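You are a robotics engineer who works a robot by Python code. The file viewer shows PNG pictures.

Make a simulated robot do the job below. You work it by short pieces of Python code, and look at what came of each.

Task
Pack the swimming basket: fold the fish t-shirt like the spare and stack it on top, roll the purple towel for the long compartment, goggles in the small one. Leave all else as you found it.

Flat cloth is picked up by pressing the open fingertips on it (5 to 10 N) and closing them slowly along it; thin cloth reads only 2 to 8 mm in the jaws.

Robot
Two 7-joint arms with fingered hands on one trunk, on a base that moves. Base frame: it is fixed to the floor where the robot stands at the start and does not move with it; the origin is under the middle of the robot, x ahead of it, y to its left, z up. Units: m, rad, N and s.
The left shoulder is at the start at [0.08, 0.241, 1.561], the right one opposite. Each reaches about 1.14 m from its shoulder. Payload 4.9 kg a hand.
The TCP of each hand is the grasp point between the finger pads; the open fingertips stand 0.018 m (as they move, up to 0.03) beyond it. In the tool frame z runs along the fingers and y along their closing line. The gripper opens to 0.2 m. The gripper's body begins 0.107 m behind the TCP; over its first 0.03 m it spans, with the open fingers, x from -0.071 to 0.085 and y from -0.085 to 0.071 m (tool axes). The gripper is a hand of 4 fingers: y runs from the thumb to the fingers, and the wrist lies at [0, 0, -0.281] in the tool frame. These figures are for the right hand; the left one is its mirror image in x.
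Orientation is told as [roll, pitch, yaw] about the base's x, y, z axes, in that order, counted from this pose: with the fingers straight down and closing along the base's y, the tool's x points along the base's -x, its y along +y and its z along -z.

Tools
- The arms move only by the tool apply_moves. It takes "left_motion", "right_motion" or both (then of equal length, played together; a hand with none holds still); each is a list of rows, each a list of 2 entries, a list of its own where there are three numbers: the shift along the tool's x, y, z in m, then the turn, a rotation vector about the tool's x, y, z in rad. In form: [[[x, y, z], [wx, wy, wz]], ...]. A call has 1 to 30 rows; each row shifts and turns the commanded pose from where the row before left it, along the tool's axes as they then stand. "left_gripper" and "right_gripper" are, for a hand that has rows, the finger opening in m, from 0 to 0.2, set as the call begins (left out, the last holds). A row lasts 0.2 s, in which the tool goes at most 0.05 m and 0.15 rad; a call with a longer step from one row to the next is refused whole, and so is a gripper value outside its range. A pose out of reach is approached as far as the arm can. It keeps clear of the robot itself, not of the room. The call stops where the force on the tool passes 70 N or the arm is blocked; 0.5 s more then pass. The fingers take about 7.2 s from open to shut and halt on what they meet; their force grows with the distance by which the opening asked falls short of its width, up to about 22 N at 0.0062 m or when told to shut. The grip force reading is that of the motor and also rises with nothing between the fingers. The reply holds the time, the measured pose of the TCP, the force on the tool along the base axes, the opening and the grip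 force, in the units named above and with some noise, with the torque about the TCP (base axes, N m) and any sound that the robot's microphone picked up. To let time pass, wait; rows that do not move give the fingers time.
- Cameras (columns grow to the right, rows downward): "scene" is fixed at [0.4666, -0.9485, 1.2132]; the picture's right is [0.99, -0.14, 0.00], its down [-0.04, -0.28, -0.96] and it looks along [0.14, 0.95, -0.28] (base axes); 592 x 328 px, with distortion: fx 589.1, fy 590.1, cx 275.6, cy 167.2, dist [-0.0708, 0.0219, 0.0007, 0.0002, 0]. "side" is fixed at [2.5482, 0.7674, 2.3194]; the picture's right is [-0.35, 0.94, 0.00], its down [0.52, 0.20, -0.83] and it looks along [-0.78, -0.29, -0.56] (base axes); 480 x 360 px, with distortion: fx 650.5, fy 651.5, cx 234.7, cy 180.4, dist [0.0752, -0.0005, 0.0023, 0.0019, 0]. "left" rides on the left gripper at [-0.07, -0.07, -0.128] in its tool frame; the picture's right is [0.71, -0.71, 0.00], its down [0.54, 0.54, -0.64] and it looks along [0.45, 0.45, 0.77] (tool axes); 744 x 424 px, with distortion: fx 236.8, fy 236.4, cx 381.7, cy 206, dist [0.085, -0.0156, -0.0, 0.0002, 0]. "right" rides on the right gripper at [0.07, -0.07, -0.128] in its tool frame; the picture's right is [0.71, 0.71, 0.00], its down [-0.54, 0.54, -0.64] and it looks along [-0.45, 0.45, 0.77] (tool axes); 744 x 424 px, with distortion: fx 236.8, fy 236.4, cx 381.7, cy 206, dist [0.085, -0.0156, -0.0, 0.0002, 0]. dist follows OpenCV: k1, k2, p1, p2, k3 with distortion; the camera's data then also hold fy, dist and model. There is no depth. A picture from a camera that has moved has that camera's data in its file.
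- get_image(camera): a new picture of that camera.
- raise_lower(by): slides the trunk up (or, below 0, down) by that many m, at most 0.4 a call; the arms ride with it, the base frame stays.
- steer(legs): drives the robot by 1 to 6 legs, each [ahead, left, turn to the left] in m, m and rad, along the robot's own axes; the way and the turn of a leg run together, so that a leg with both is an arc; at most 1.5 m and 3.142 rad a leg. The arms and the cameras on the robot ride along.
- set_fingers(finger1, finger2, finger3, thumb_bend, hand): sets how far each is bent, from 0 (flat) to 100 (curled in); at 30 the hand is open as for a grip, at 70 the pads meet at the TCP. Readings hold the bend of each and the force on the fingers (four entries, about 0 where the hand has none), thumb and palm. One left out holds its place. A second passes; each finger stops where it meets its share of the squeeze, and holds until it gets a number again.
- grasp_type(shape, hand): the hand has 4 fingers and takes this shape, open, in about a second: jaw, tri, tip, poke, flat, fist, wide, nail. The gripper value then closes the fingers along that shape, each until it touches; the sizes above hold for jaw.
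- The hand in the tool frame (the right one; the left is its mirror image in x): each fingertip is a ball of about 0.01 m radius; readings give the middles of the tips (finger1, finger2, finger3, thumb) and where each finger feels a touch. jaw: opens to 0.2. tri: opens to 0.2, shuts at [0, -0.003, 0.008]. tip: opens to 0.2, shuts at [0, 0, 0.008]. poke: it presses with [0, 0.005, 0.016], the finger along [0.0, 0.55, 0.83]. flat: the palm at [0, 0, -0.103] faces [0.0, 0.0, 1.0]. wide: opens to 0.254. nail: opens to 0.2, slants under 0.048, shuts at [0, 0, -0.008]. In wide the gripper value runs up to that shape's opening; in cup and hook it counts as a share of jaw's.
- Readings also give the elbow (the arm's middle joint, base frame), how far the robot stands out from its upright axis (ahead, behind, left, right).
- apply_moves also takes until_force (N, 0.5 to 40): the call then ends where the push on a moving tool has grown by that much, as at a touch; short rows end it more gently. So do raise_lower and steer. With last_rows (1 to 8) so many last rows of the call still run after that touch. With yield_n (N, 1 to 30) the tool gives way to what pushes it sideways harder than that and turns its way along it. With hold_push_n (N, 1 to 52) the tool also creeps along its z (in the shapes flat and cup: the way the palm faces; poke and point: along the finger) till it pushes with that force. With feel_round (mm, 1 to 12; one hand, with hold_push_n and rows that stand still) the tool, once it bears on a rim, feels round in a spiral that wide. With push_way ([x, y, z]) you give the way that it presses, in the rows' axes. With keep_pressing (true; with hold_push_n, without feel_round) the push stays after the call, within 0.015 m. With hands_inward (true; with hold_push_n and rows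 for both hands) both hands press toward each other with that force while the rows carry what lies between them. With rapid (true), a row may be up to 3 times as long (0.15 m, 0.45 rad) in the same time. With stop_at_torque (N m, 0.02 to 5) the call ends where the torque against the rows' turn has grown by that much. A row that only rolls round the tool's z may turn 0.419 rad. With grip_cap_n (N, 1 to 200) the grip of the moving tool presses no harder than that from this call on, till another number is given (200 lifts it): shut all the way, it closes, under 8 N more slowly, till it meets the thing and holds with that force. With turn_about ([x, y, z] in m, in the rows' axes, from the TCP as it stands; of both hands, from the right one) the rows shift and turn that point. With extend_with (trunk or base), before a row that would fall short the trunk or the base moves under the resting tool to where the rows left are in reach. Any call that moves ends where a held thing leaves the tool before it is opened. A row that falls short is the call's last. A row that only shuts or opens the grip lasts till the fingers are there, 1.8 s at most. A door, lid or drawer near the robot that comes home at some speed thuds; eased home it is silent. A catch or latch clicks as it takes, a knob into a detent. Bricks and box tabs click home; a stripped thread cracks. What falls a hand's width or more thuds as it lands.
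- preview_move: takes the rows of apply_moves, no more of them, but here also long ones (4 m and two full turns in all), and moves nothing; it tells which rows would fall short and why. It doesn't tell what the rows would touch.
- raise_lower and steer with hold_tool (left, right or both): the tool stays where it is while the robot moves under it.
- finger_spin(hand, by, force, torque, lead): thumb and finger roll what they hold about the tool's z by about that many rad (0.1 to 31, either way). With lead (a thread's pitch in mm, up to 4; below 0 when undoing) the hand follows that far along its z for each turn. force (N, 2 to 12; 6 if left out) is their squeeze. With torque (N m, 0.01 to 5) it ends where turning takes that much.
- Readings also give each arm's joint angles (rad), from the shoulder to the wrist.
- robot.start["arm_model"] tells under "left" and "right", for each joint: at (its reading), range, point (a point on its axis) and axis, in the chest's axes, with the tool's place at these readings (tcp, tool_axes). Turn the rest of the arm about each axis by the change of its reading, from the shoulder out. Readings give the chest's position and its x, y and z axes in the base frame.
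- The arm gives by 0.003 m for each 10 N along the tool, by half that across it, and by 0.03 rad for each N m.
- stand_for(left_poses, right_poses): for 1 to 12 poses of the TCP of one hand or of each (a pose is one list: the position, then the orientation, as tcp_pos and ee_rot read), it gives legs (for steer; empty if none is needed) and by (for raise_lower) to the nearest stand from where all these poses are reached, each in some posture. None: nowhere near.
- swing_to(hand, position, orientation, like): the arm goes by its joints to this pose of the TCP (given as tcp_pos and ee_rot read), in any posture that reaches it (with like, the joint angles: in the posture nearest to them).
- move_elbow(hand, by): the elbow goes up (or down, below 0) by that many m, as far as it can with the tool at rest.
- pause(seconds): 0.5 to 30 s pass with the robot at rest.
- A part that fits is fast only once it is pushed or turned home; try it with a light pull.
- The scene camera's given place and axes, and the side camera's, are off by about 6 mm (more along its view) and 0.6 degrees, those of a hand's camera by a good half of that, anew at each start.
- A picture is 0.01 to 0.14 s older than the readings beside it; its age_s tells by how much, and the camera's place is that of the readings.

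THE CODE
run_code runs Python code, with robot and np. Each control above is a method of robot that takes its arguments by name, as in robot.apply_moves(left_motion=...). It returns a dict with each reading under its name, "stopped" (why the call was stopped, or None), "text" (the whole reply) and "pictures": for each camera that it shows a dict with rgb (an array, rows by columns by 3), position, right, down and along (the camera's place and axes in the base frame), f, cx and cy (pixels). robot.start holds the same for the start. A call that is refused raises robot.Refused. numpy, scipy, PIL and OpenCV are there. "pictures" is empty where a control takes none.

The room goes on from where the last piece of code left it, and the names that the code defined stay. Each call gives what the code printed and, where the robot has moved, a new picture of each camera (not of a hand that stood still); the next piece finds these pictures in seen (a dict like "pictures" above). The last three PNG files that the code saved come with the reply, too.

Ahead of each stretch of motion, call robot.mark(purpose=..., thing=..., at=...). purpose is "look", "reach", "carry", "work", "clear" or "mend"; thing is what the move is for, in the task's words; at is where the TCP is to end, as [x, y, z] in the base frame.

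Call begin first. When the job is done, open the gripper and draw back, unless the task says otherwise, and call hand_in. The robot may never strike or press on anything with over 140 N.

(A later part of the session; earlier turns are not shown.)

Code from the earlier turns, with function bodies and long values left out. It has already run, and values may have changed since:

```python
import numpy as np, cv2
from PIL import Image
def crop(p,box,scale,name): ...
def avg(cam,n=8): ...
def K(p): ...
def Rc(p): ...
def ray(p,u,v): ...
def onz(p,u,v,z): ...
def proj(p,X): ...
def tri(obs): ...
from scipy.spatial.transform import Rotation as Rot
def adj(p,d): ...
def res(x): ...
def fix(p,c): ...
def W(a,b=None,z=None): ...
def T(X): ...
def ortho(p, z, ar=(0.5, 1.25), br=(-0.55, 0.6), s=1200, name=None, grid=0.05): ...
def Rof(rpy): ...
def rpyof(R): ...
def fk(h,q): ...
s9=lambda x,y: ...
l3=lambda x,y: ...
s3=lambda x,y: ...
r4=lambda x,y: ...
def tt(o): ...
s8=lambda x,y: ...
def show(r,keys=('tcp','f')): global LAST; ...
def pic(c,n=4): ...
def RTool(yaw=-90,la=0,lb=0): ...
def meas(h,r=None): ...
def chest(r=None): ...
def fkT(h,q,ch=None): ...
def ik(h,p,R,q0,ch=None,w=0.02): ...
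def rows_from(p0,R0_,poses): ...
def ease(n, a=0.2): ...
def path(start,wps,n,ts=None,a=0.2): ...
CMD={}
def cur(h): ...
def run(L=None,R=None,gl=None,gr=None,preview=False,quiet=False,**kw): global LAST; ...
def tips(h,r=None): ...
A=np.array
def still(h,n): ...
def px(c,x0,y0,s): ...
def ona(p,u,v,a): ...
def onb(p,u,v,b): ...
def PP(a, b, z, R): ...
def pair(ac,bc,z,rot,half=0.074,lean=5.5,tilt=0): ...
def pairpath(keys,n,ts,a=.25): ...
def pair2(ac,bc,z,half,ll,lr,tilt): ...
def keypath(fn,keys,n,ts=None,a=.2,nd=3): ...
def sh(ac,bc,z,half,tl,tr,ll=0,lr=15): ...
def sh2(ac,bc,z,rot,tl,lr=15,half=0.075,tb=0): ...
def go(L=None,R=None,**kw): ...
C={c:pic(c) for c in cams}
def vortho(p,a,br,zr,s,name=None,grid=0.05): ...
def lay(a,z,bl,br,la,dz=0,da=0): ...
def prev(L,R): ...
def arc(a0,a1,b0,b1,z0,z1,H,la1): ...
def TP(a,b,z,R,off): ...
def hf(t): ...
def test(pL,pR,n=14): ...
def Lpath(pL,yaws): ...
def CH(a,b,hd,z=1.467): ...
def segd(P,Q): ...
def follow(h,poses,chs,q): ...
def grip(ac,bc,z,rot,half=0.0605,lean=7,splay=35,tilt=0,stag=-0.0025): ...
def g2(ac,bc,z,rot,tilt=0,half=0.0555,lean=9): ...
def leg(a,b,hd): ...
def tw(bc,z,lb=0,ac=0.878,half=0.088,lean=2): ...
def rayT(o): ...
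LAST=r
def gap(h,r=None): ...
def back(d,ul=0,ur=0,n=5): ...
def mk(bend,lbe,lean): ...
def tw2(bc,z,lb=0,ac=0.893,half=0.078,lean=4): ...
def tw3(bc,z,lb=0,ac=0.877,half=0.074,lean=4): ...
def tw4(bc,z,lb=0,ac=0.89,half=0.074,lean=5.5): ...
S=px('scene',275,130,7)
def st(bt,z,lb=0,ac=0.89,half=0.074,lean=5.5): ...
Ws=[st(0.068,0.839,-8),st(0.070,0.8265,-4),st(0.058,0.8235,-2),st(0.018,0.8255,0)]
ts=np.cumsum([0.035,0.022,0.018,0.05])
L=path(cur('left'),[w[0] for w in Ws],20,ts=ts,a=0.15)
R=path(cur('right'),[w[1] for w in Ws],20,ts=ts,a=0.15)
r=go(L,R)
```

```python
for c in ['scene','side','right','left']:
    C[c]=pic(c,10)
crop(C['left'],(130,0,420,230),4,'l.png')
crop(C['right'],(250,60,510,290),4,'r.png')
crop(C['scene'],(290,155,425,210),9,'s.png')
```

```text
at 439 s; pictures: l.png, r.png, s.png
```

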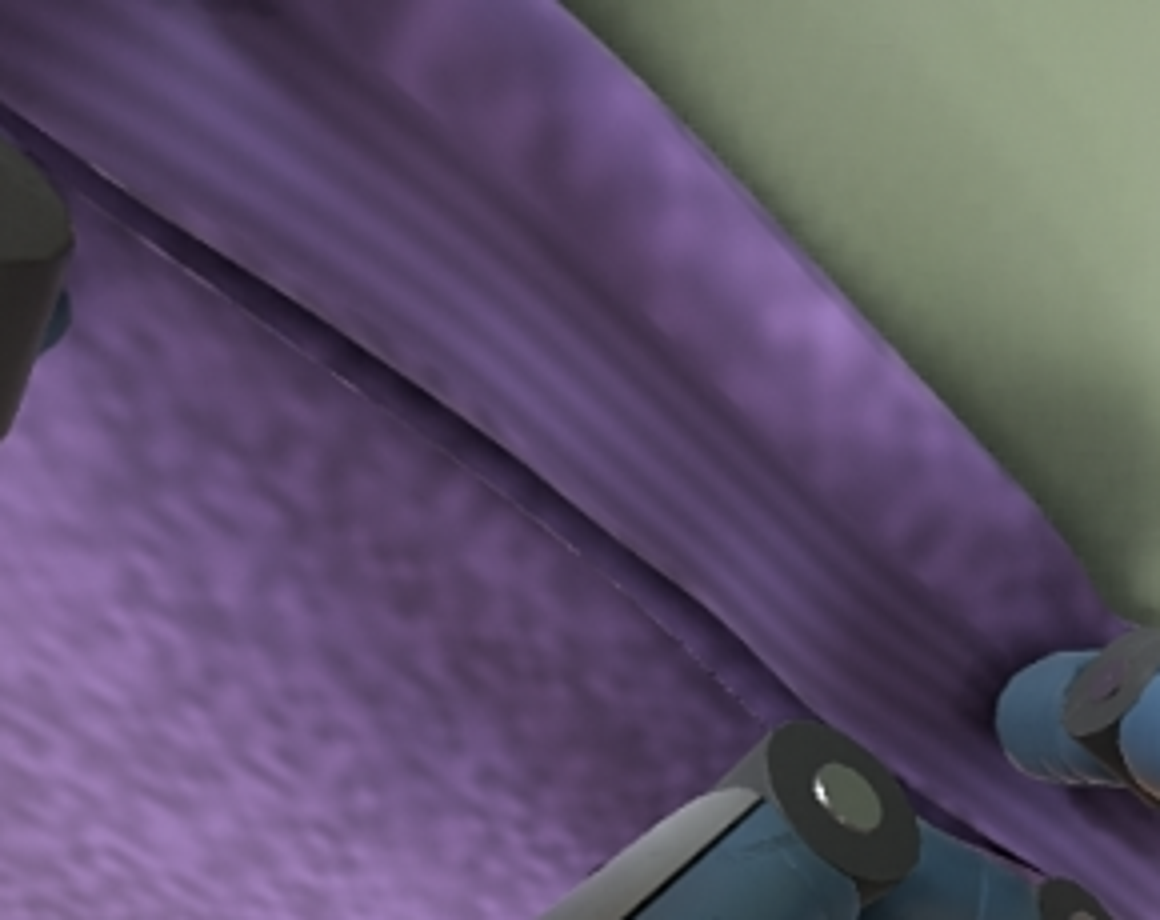

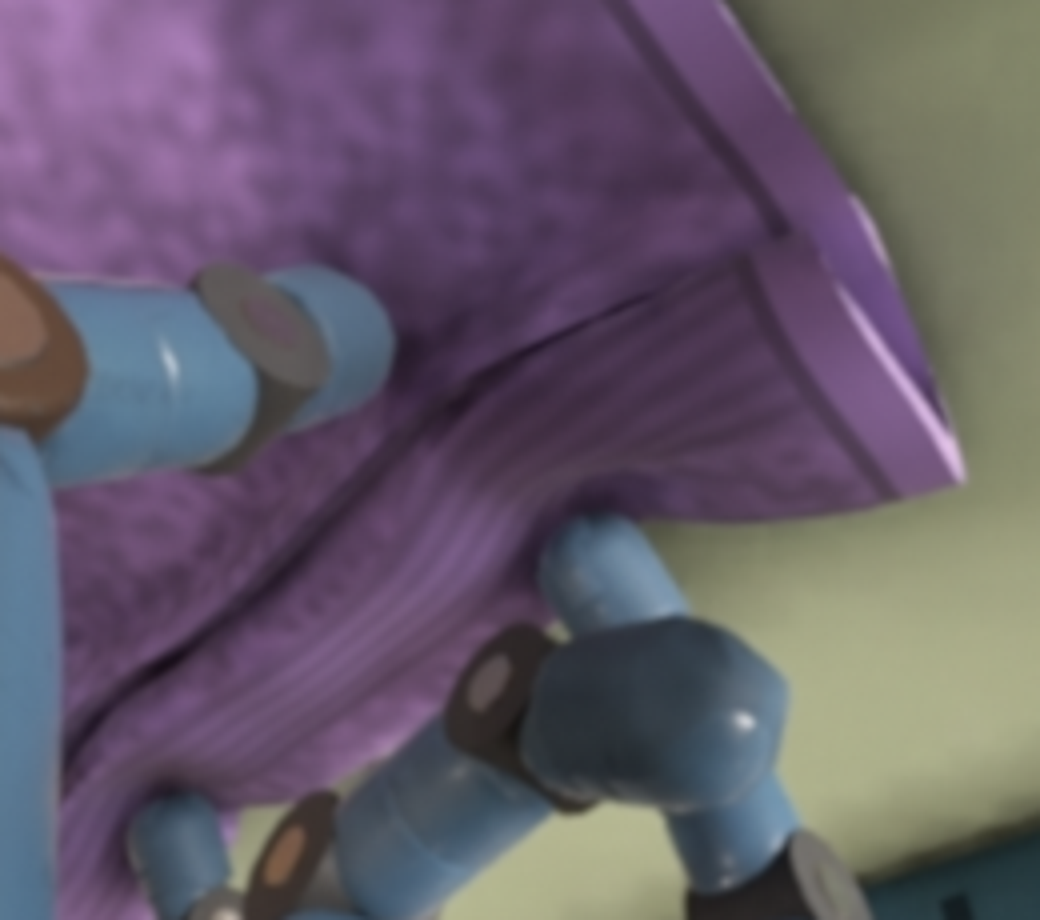

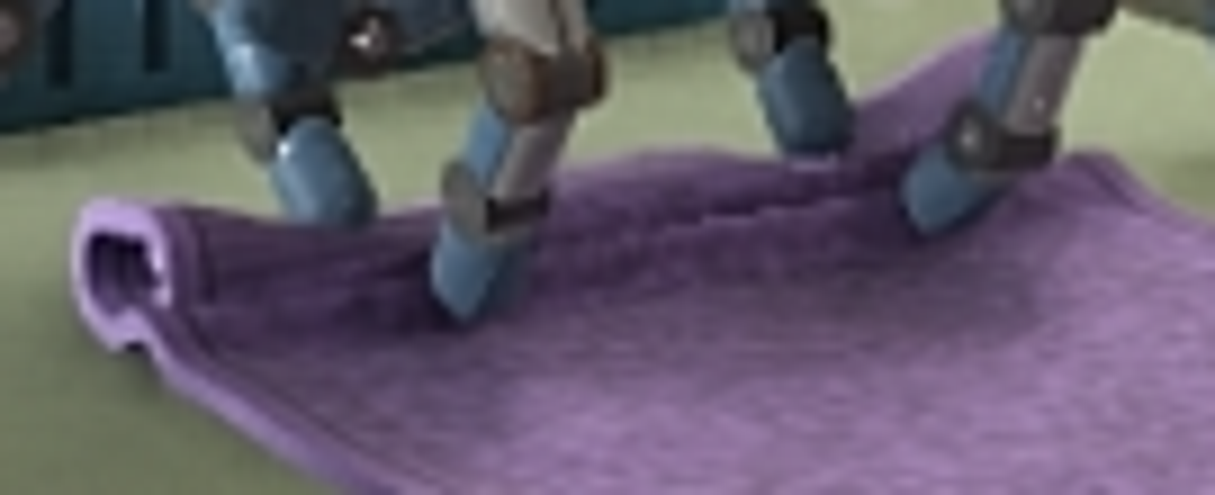

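```python
for bc,lb in[(0.03,10),(0.03,20),(0.03,30),(-0.02,20),(-0.02,30),(-0.02,40),(-0.08,30),(-0.08,40),(-0.15,40)]:
    Ws=[tw4(bc,0.86,lb*0.7),tw4(bc,0.82,lb)]
    L=path(cur('left'),[w[0] for w in Ws],10);R=path(cur('right'),[w[1] for w in Ws],10)
    t=robot.preview_move(left_motion=rows_from(*cur('left'),L),right_motion=rows_from(*cur('right'),R))['text']
    print(bc,lb,[l[:260] for l in t.split('\n') if 'fingertips' not in l])
```

```text
0.03 10 ['every row is in reach']
0.03 20 ['right hand would fall short: row 7, 8, 9, 10 (row 7: the arm would meet the other arm; short by 0.003 m and 0.035 rad; no clear posture reaches the last pose from here; it does with the base 0.0 m ahead and 0.1 to the left; it does with the tool turned by [0.4']
0.03 30 ['right hand would fall short: row 5, 6, 7, 8, 9, 10 (row 5: the arm is stretched; short by 0.004 m and 0.052 rad; no clear posture reaches the last pose from here; it does with the base 0.0 m ahead and 0.1 to the left and the trunk moved by -0.3; it does with t']
-0.02 20 ['every row is in reach']
-0.02 30 ['right hand would fall short: row 8, 9, 10 (row 8: the arm is stretched; short by 0.016 m and 0.07 rad; no clear posture reaches the last pose from here; it does with the base 0.071 m ahead and 0.071 to the left and the trunk moved by -0.15; it does with the to']
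-0.02 40 ['right hand would fall short: row 7, 8, 9, 10 (row 7: the arm is stretched; short by 0.002 m and 0.087 rad; no clear posture reaches the last pose from here; it does with the base 0.0 m ahead and 0.1 to the left and the trunk moved by -0.15; it does with the to']
-0.08 30 ['every row is in reach']
-0.08 40 ['right hand would fall short: row 8, 9, 10 (row 8: the arm is stretched; short by 0.007 m and 0.035 rad; the last pose is in reach with the trunk moved by -0.25 m; with extend_with the robot looks for a place from which the rows are in reach)']
-0.15 40 ['every row is in reach']
at 439 s; pictures: scene, side
```

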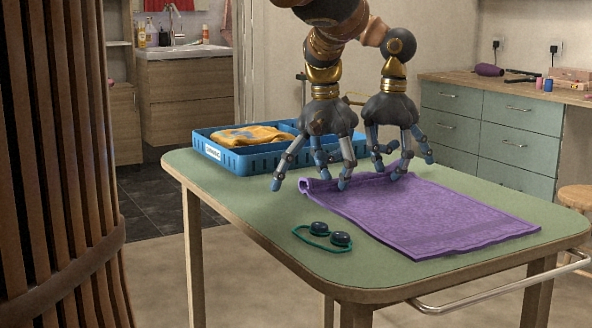

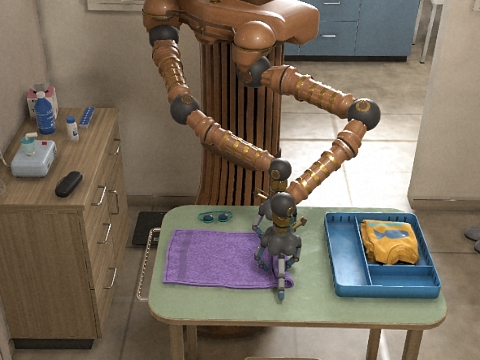

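```python
robot.mark(purpose='reach',thing='purple towel',at=list(W(0.89,0.025,0.865)))
Ws=[tw4(0.008,0.845,2),tw4(0.024,0.858,8)]
L=path(cur('left'),[w[0] for w in Ws],8);R=path(cur('right'),[w[1] for w in Ws],8)
r=go(L,R)
lg=leg(0.25,-0.075,-41);print(lg)
r=show(robot.steer(legs=[lg],hold_tool='both'));CMD.clear()
x,y,h=r['robot x, y, heading'];print(T(A([x,y,0])),np.degrees(h)-19,T(r['left_elbow']),T(r['right_elbow']))
for c in ['scene','side','right','left']:
    C[c]=pic(c,6)
crop(C['scene'],(275,130,435,210),7,'s.png')
ortho(C['right'],0.82,(0.72,1.0),(-0.08,0.10),2800,'o.png',grid=0.02)
ortho(C['left'],0.82,(0.76,1.08),(-0.08,0.10),2800,'o2.png',grid=0.02)
```

```text
t 441.8 stopped None
left T [0.9646 0.0241 0.8658] rpyT [  7.9  -5.6 179.1] F [-1.5 -2.5 -0.2] w 0.0536 gf 0.0 ff [0.1, 0.0, 0.0, 0.1, 0.0, 0.0]
right T [0.8167 0.0253 0.8657] rpyT [-8.2 -5.5  0.9] F [-0.5 -1.   0.7] w 0.1326 gf 0.1 ff [0.0, 0.0, 0.0, 0.0, 0.0, 0.0]
["left joints allow a turn about the tool's z of: [2.094, -3.84]", "right joints allow a turn about the tool's z of: [3.491, -2.443]"]
[-0.09696296396629908, 0.111497418055482, -0.0009724354387524725]
t 445.9 stopped None
left T [0.9654 0.0263 0.8662] rpyT [  7.9  -5.6 179.1] F [-0.2 -0.9 -0.7] w 0.0536 gf 0.1 ff [0.0, 0.0, 0.1, 0.0, 0.0, 0.0]
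right T [0.8156 0.0269 0.8655] rpyT [-8.2 -5.5  0.9] F [0.5 0.9 1.3] w 0.1326 gf 0.1 ff [0.0, 0.0, 0.0, 0.0, 0.0, 0.1]
[ 0.2501 -0.0751  0.    ] -41.001579333023614 [0.7713 0.3849 1.295 ] [ 0.5958 -0.2876  1.261 ]
at 446 s; pictures: scene, right, left, side, s.png, o.png, o2.png
```

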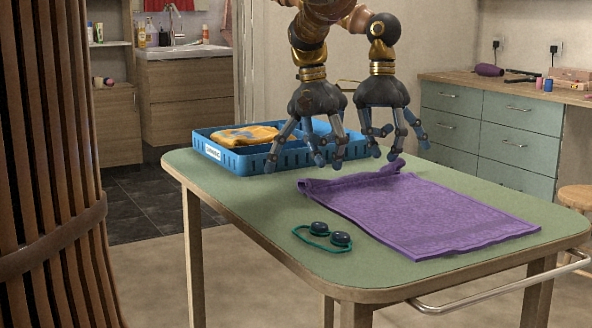

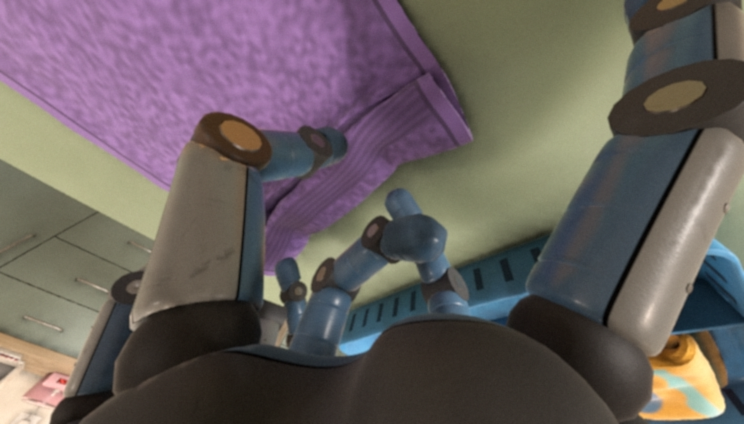

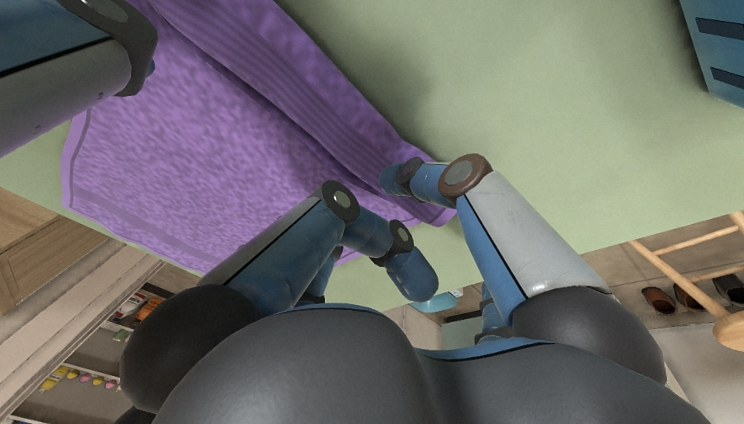

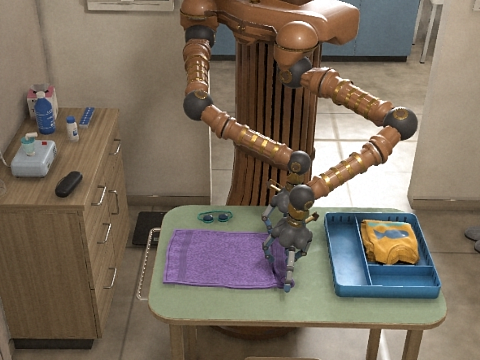

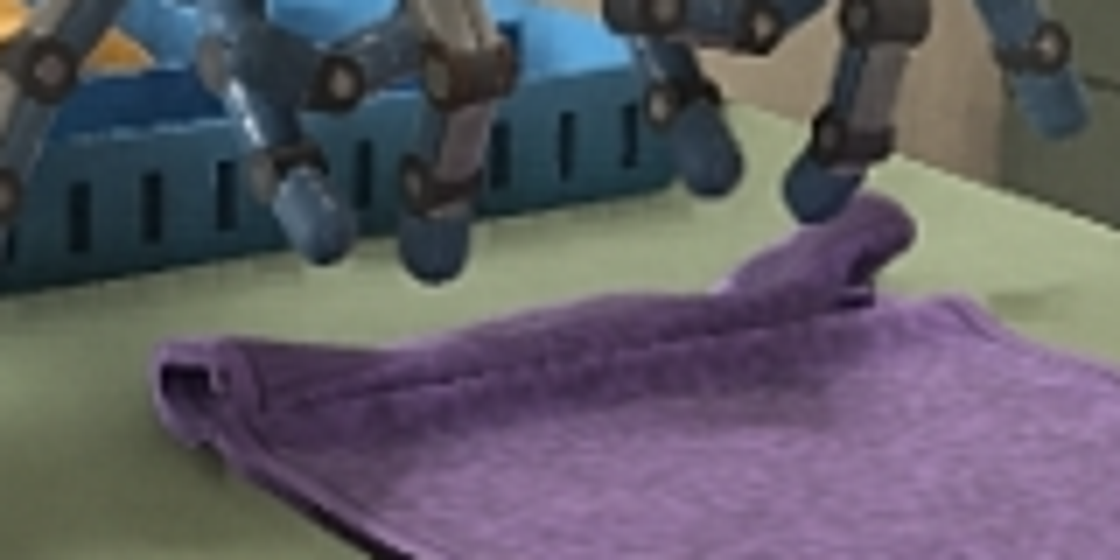

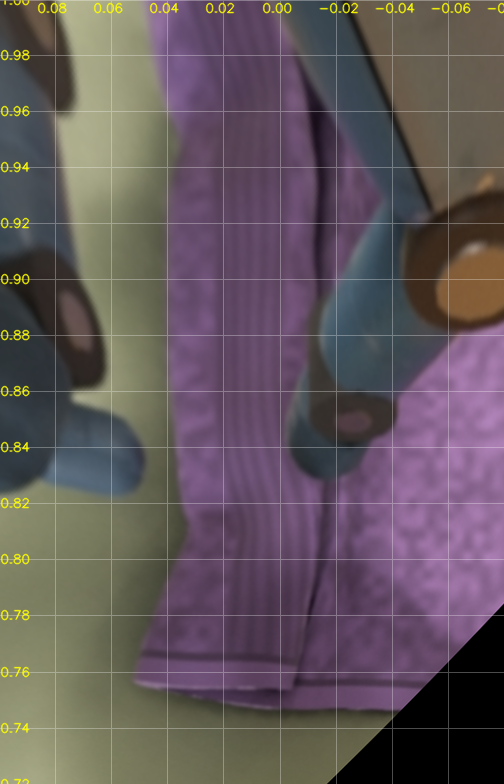

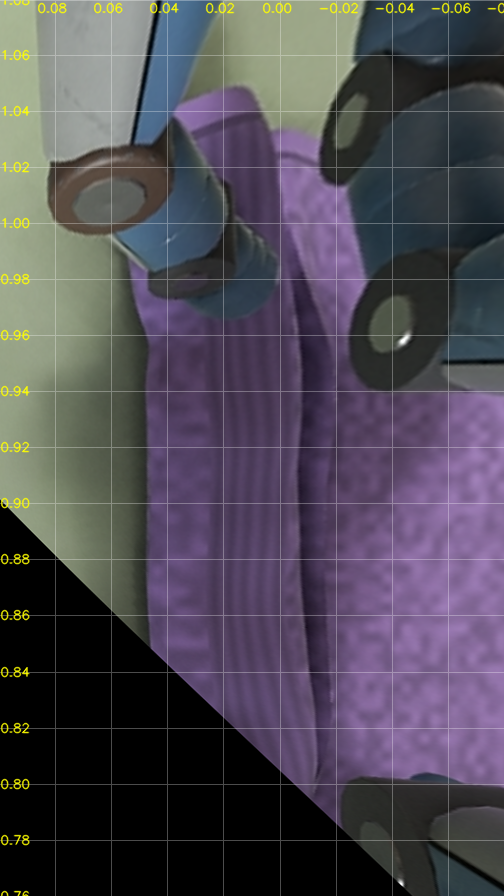

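```python
AC,HALF,LEAN=0.893,0.074,5.5
def tp(which,bt,z,lb):
    """pose of both hands from the front ('f') or rear ('r') fingertip"""
    X=Rot.from_euler('x',-lb,degrees=True).as_matrix()
    il,ir=(1,3) if which=='f' else (3,1)
    return TP(AC+HALF,bt,z,X@RTool(180,LEAN),LAST['left_fingertips'][il]),TP(AC-HALF,bt,z,X@RTool(0,-LEAN),LAST['right_fingertips'][ir])
def both(Ws,n,ts=None,a=0.2):
    return path(cur('left'),[w[0] for w in Ws],n,ts=ts,a=a),path(cur('right'),[w[1] for w in Ws],n,ts=ts,a=a)
def fing(front=None,rear=None):
    kl={};kr={}
    if front is not None: kl['finger2']=front;kr['thumb_bend']=front
    if rear is not None: kl['thumb_bend']=rear;kr['finger2']=rear
    global LAST
    LAST=robot.set_fingers(hand='left',**kl);LAST=robot.set_fingers(hand='right',**kr)
    print('t',LAST['clock'],LAST['left_bend'],LAST['right_bend'],gap('left'),gap('right'))
def tipsay(): print('L f/r',tips('left')[1].round(4),tips('left')[3].round(4),'R f/r',tips('right')[3].round(4),tips('right')[1].round(4))
def look(br=(-0.08,0.12),box=(275,130,435,210),z=0.82):
    for c in ['scene','side','right','left']: C[c]=pic(c,5)
    crop(C['scene'],box,7,'s.png')
    a=ortho(C['right'],z,(0.72,1.08),br,2400,grid=0.02);b=ortho(C['left'],z,(0.72,1.08),br,2400,grid=0.02)
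    Image.fromarray(np.hstack([a,b])).save('o.png')
    vortho(C['side'],1.04,br,(0.78,0.89),4500,'v.png',grid=0.02)
robot.mark(purpose='reach',thing='purple towel',at=list(W(0.893,0.035,0.825)))
fing(60,63)
Ws=[tp('f',0.0,0.845,10),tp('f',-0.001,0.8225,9),tp('f',0.008,0.822,9),tp('f',0.025,0.822,9)]
L,R=both(Ws,16,ts=np.cumsum([0.025,0.035,0.014,0.024]))
prev(L,R)
r=go(L,R);tipsay();look()
```

```text
t 447.8 [100.0, 60.0, 0.0, 64.0] [6.0, 63.0, 100.0, 60.0] (0.0391, 0.0052) (0.0414, -0.0037)
left_motion 16 max step 0.007 0.011
right_motion 16 max step 0.006 0.01
every row is in reach
left fingertips at the last pose, as now bent (base frame): [[0.922, 0.391, 0.878], [0.906, 0.339, 0.822], [1.028, 0.418, 0.821], [0.888, 0.394, 0.815]]
right fingertips at the last pose, as now bent (base frame): [[0.621, 0.278, 0.82], [0.746, 0.348, 0.812], [0.721, 0.322, 0.877], [0.766, 0.29, 0.821]]
t 451.6 stopped None
left T [0.9683 0.0608 0.8246] rpyT [  9.4  -5.2 178.9] F [-0.2 -2.9 -0.6] w 0.057 gf 0.0 ff [0.1, 0.0, 0.1, 0.1, 0.0, 0.0]
right T [0.8175 0.0603 0.8246] rpyT [-8.9 -5.4  1. ] F [ 1.5 -3.1  1.8] w 0.13 gf 0.0 ff [0.0, 0.0, 0.0, 0.0, 0.1, 0.0]
["left joints allow a turn about the tool's z of: [2.269, -3.665]", "right joints allow a turn about the tool's z of: [3.491, -2.618]"]
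L f/r [0.9673 0.0252 0.8226] [0.969  0.0838 0.8148] R f/r [0.8187 0.0252 0.8224] [0.8176 0.0858 0.8125]
at 452 s; pictures: scene, right, left, side, s.png, o.png, v.png
```

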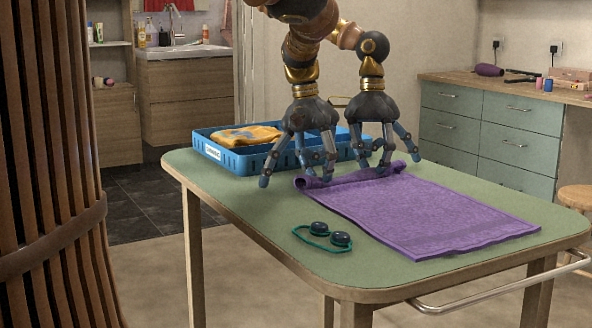

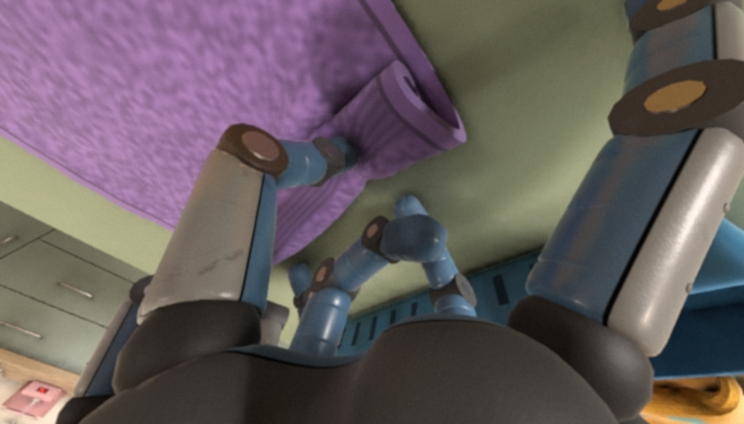

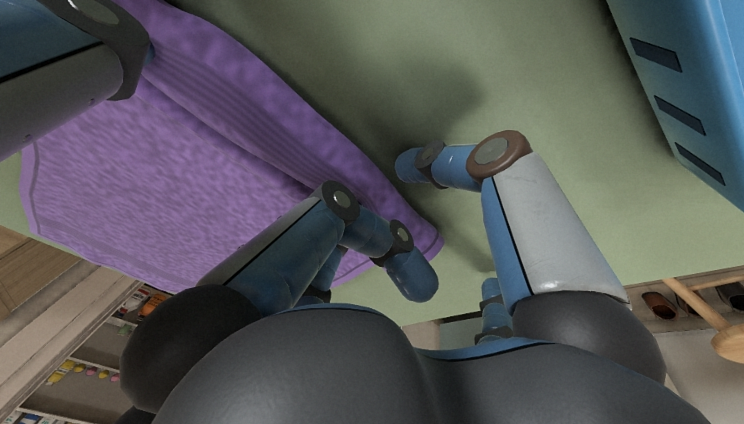

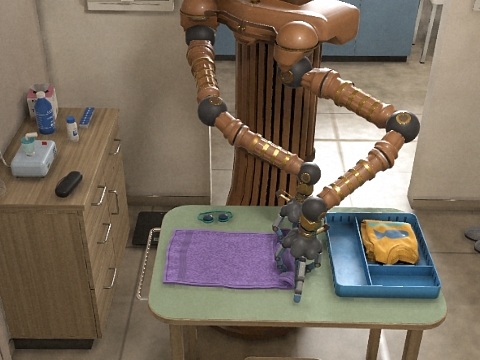

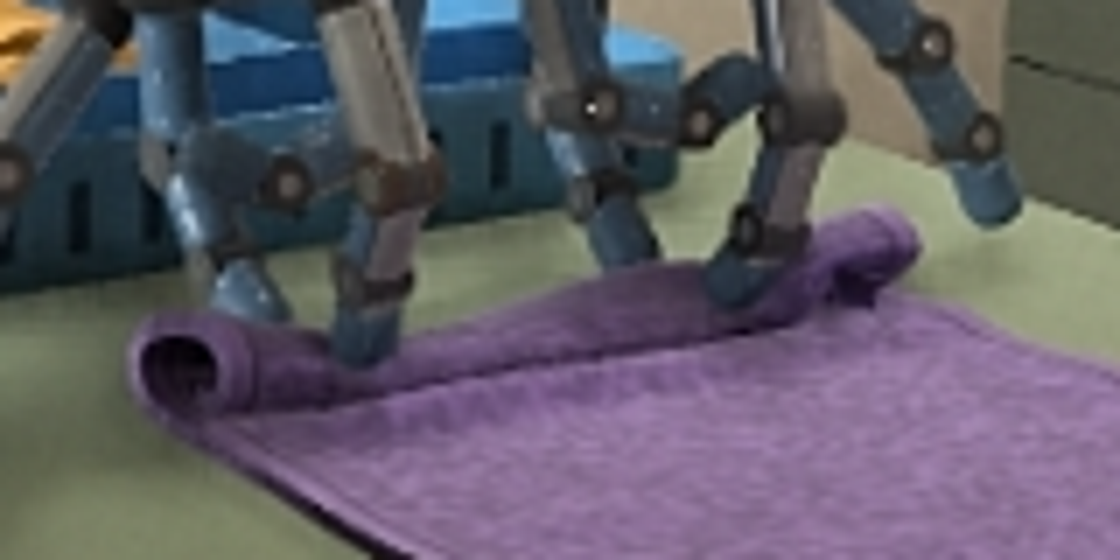

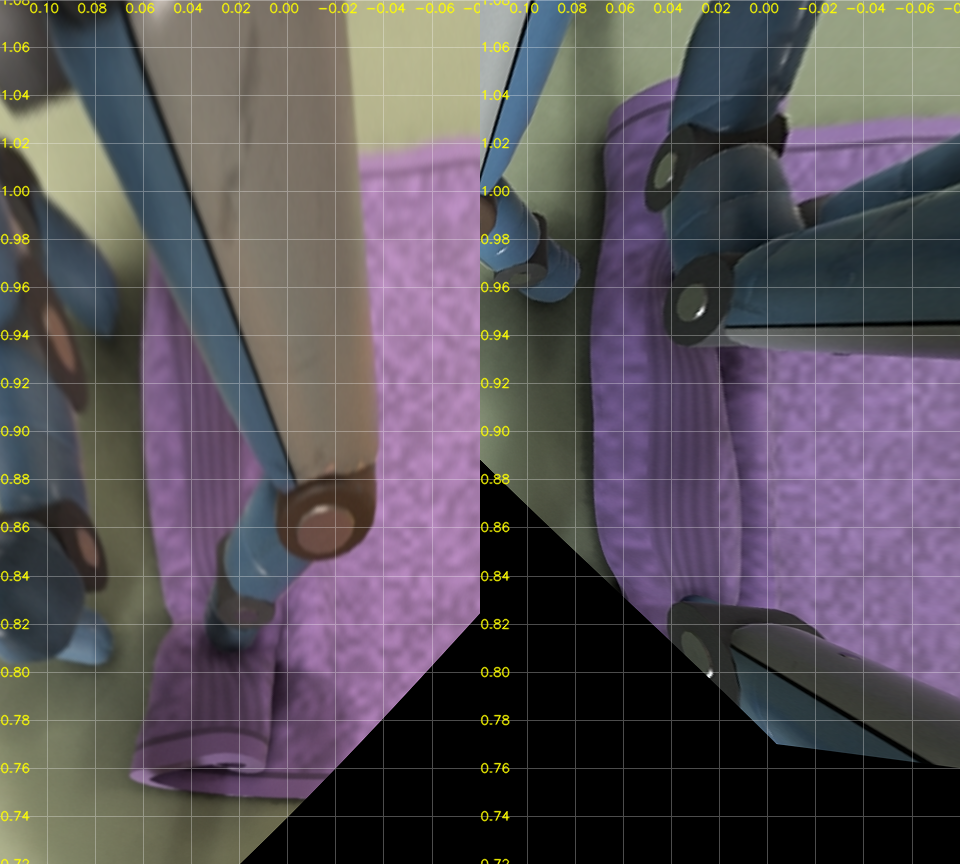

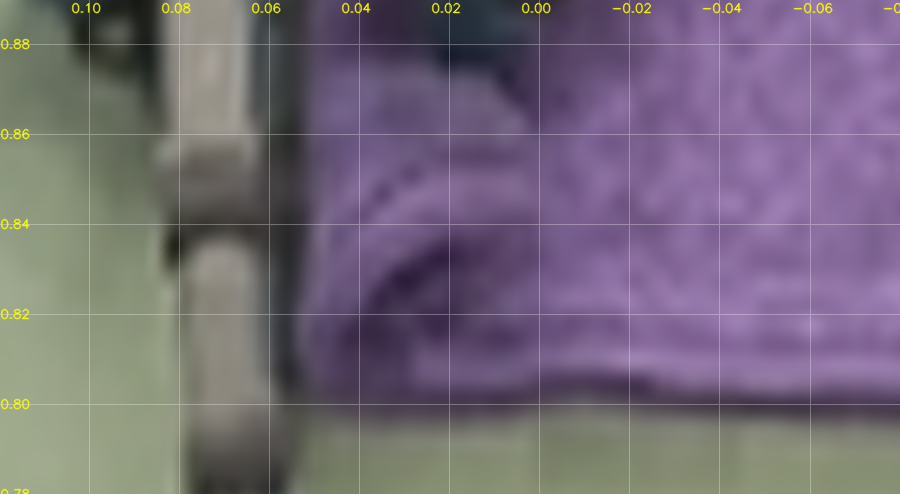

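```python
robot.mark(purpose='work',thing='purple towel',at=list(W(0.893,0.003,0.85)))
fing(None,77);tipsay()
print(LAST['left_fingertips'],LAST['right_fingertips'])
look()
```

```text
t 454.3 [100.0, 60.0, 0.0, 78.0] [6.0, 77.0, 100.0, 60.0] (0.0087, 0.0204) (0.0054, -0.0186)
L f/r [0.9674 0.0251 0.8225] [0.9685 0.0551 0.828 ] R f/r [0.8181 0.0292 0.8224] [0.8174 0.0558 0.8284]
[[0.0251, -0.0003, -0.057], [-0.0002, 0.0348, 0.0078], [0.1398, 0.0003, -0.0099], [-0.0001, 0.0061, -0.0025]] [[0.1397, 0.0008, -0.0099], [0.0001, -0.0059, -0.004], [0.0256, -0.0003, -0.0575], [0.0004, -0.0313, 0.0061]]
at 454 s; pictures: scene, left, side, s.png, o.png, v.png
```

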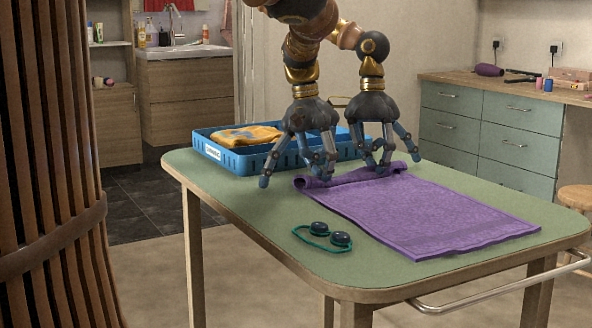

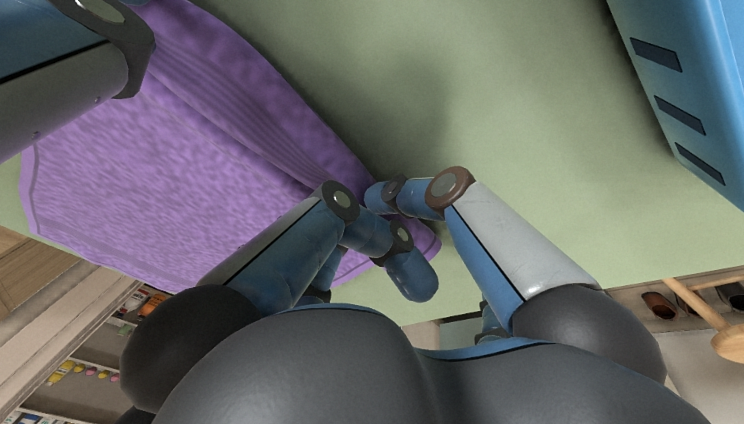

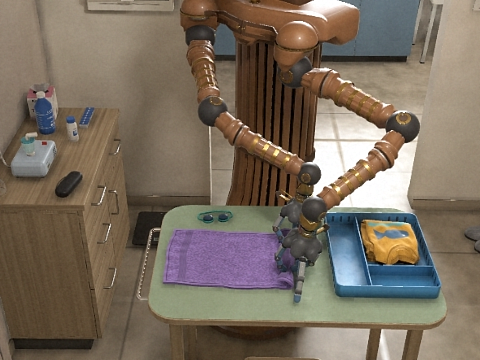

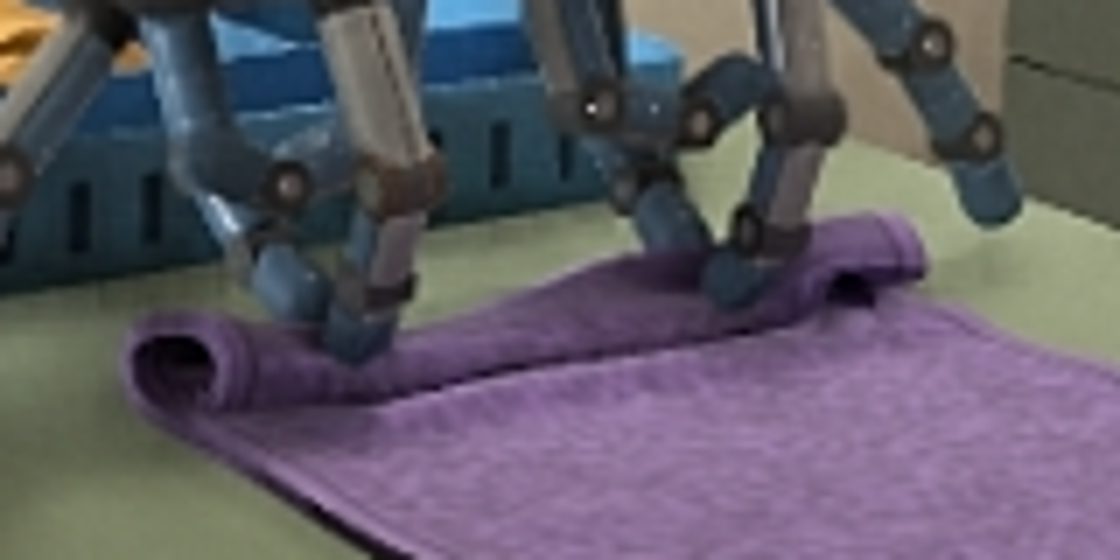

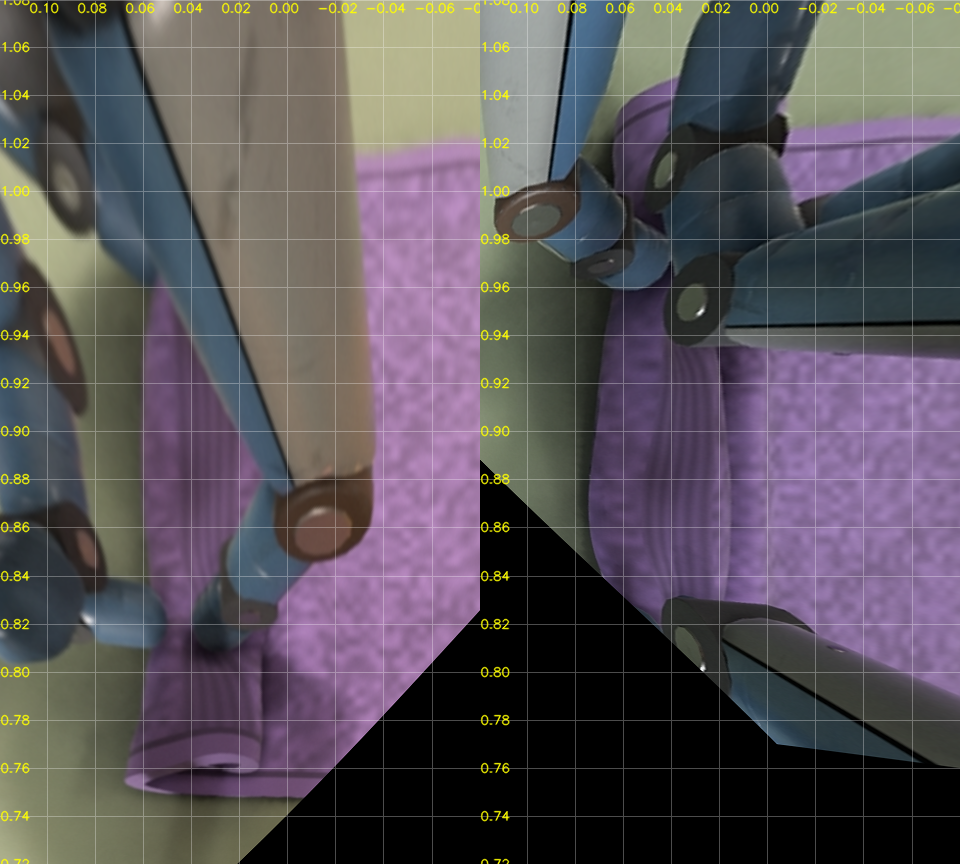

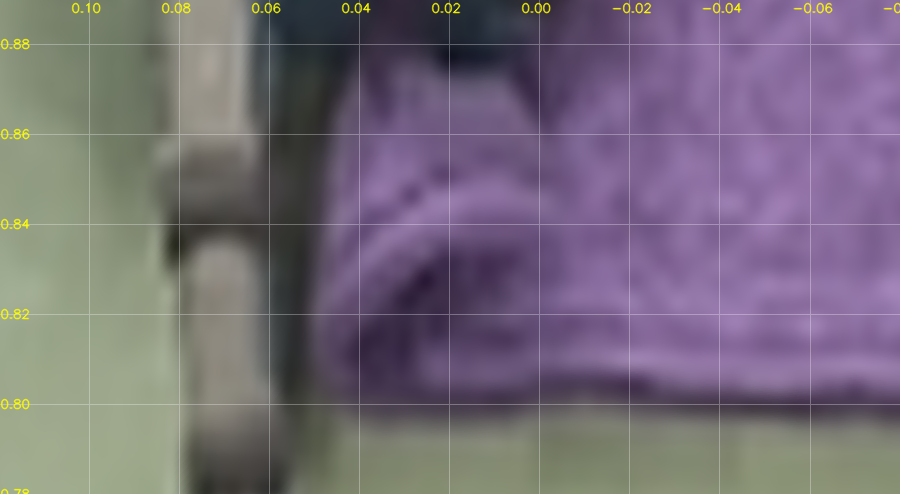

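```python
def tq(bl,br,z,lb):
    X=Rot.from_euler('x',-lb,degrees=True).as_matrix()
    return PP(AC+HALF,bl,z,X@RTool(180,LEAN)),PP(AC-HALF,br,z,X@RTool(0,-LEAN))
robot.mark(purpose='mend',thing='purple towel',at=list(W(0.893,0.033,0.824)))
fing(59,59)
Ws=[tq(0.056,0.054,0.836,12),tq(0.040,0.033,0.838,12),tq(0.036,0.029,0.8165,5)]
L,R=both(Ws,14,ts=np.cumsum([0.022,0.022,0.03]))
r=go(L,R);tipsay()
robot.mark(purpose='work',thing='purple towel',at=list(W(0.893,0.033,0.824)))
fing(67,67);tipsay();look()
```

```text
t 456.9 [100.0, 59.0, 0.0, 60.0] [6.0, 68.0, 100.0, 59.0] (0.0541, -0.0001) (0.033, -0.0074)
t 460.1 stopped None
left T [0.9679 0.0365 0.8246] rpyT [  5.   -5.3 179.4] F [-1.6 -1.   0.1] w 0.0654 gf 0.1 ff [0.0, 0.0, 0.0, 0.0, 0.0, 0.0]
right T [0.8188 0.0301 0.824 ] rpyT [-5.2 -5.6  0.8] F [-0.3 -0.5  1.8] w 0.1307 gf 0.0 ff [0.0, 0.1, 0.1, 0.0, 0.0, 0.1]
["left joints allow a turn about the tool's z of: [2.443, -3.84]", "right joints allow a turn about the tool's z of: [3.491, -2.618]"]
L f/r [ 0.9658 -0.0011  0.8197] [0.9675 0.0733 0.8121] R f/r [ 0.8197 -0.0073  0.8201] [0.8194 0.0665 0.8131]
t 462.7 [100.0, 64.0, 0.0, 68.0] [6.0, 65.0, 100.0, 69.0] (0.0196, 0.0021) (0.0177, 0.0012)
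L f/r [0.9683 0.014  0.8167] [0.9673 0.0536 0.8157] R f/r [0.8198 0.0119 0.8176] [0.8185 0.0493 0.8131]
at 463 s; pictures: scene, right, left, side, s.png, o.png, v.png
```

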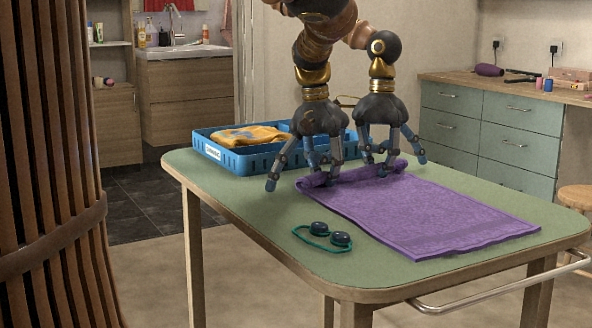

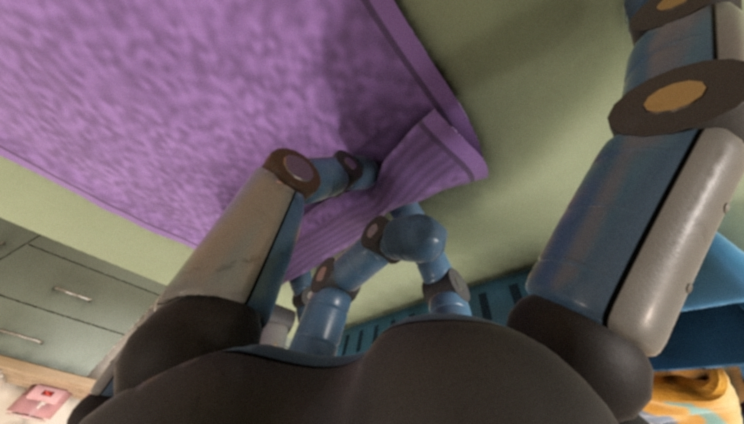

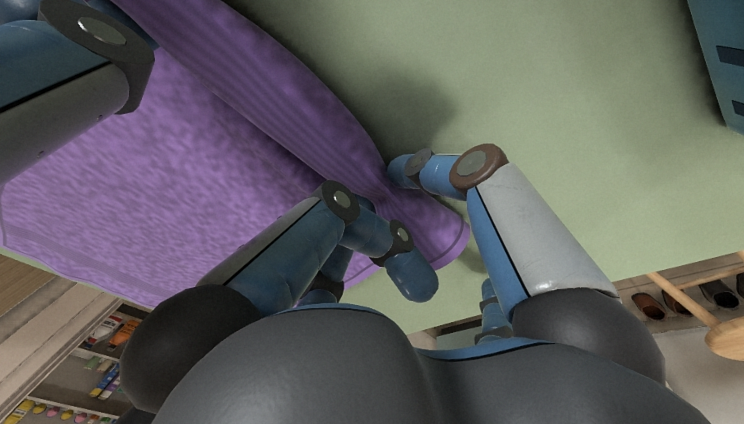

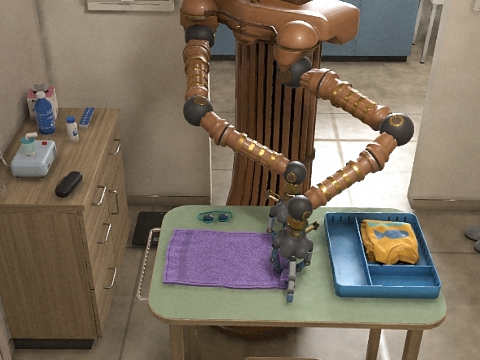

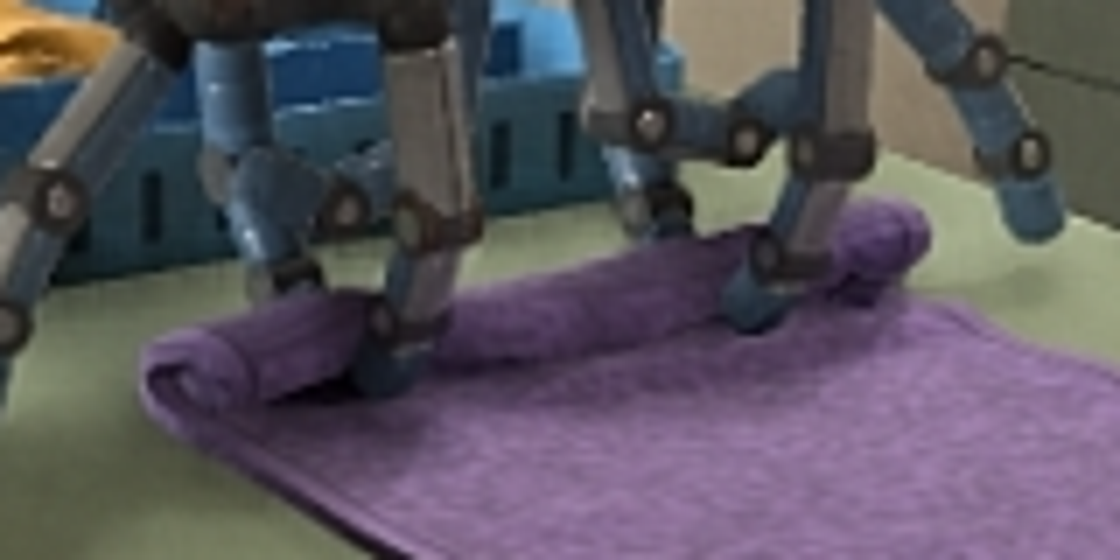

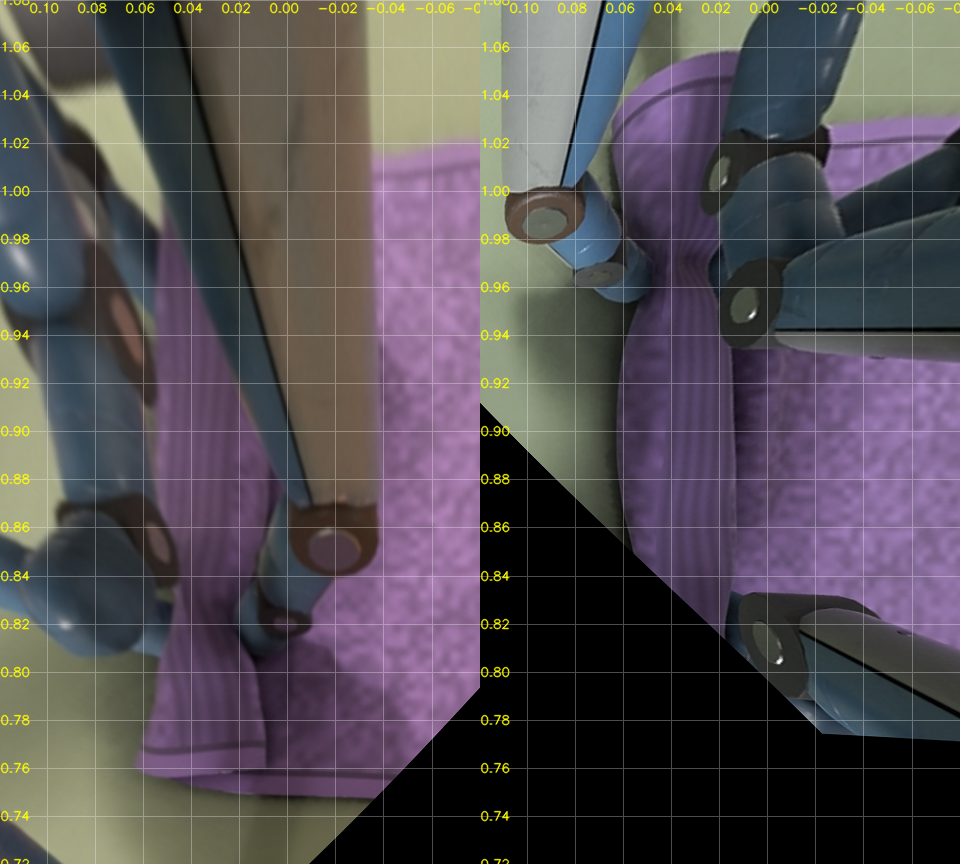

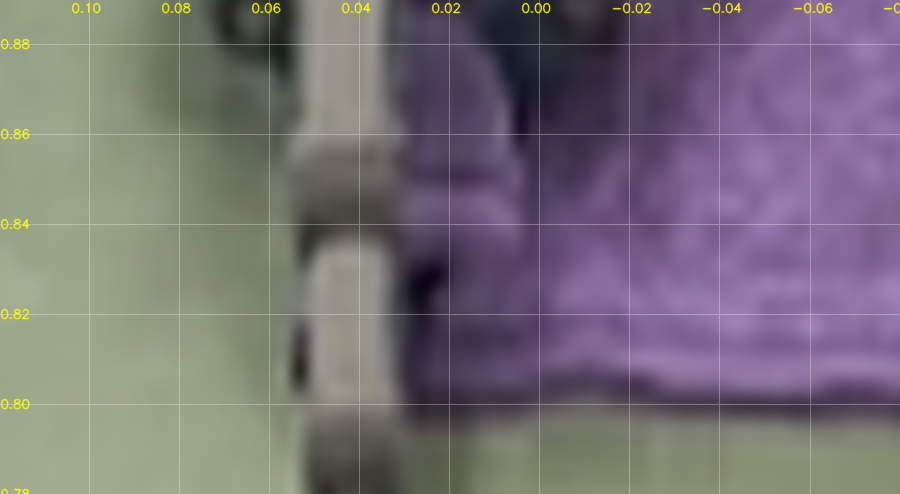

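```python
robot.mark(purpose='work',thing='purple towel',at=list(W(0.893,0.018,0.848)))
Ws=[tp('f',0.016,0.823,-12),tp('f',0.015,0.827,-32),tp('f',0.010,0.827,-52)]
L,R=both(Ws,14,ts=[1,2,3])
prev(L,R)
r=go(L,R);tipsay();print(gap('left'),gap('right'));look()
```

```text
left_motion 14 max step 0.003 0.093
right_motion 14 max step 0.003 0.093
every row is in reach
left fingertips at the last pose, as now bent (base frame): [[0.952, 0.3, 0.884], [0.911, 0.324, 0.827], [1.041, 0.378, 0.849], [0.903, 0.345, 0.86]]
right fingertips at the last pose, as now bent (base frame): [[0.635, 0.237, 0.843], [0.763, 0.299, 0.855], [0.753, 0.23, 0.879], [0.771, 0.277, 0.827]]
t 466.0 stopped None
left T [0.9669 0.0155 0.8507] rpyT [ -52.2   -3.5 -175.8] F [ 0.8  0.8 -0.7] w 0.0551 gf 0.0 ff [0.0, 0.0, 0.0, 0.1, 0.1, 0.1]
right T [0.8186 0.0145 0.8453] rpyT [52.3 -3.4 -4.3] F [ 0.7  1.5 -0.9] w 0.1262 gf 0.0 ff [0.1, 0.0, 0.1, 0.1, 0.0, 0.1]
["left joints allow a turn about the tool's z of: [2.793, -2.967]", "right joints allow a turn about the tool's z of: [4.538, -1.92]"]
L f/r [0.9665 0.0104 0.8328] [0.9669 0.0286 0.8584] R f/r [0.8188 0.0107 0.8298] [0.8194 0.0316 0.8543]
(0.0114, 0.0016) (0.0122, 0.0015)
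at 466 s; pictures: scene, right, left, side, s.png, o.png, v.png
```

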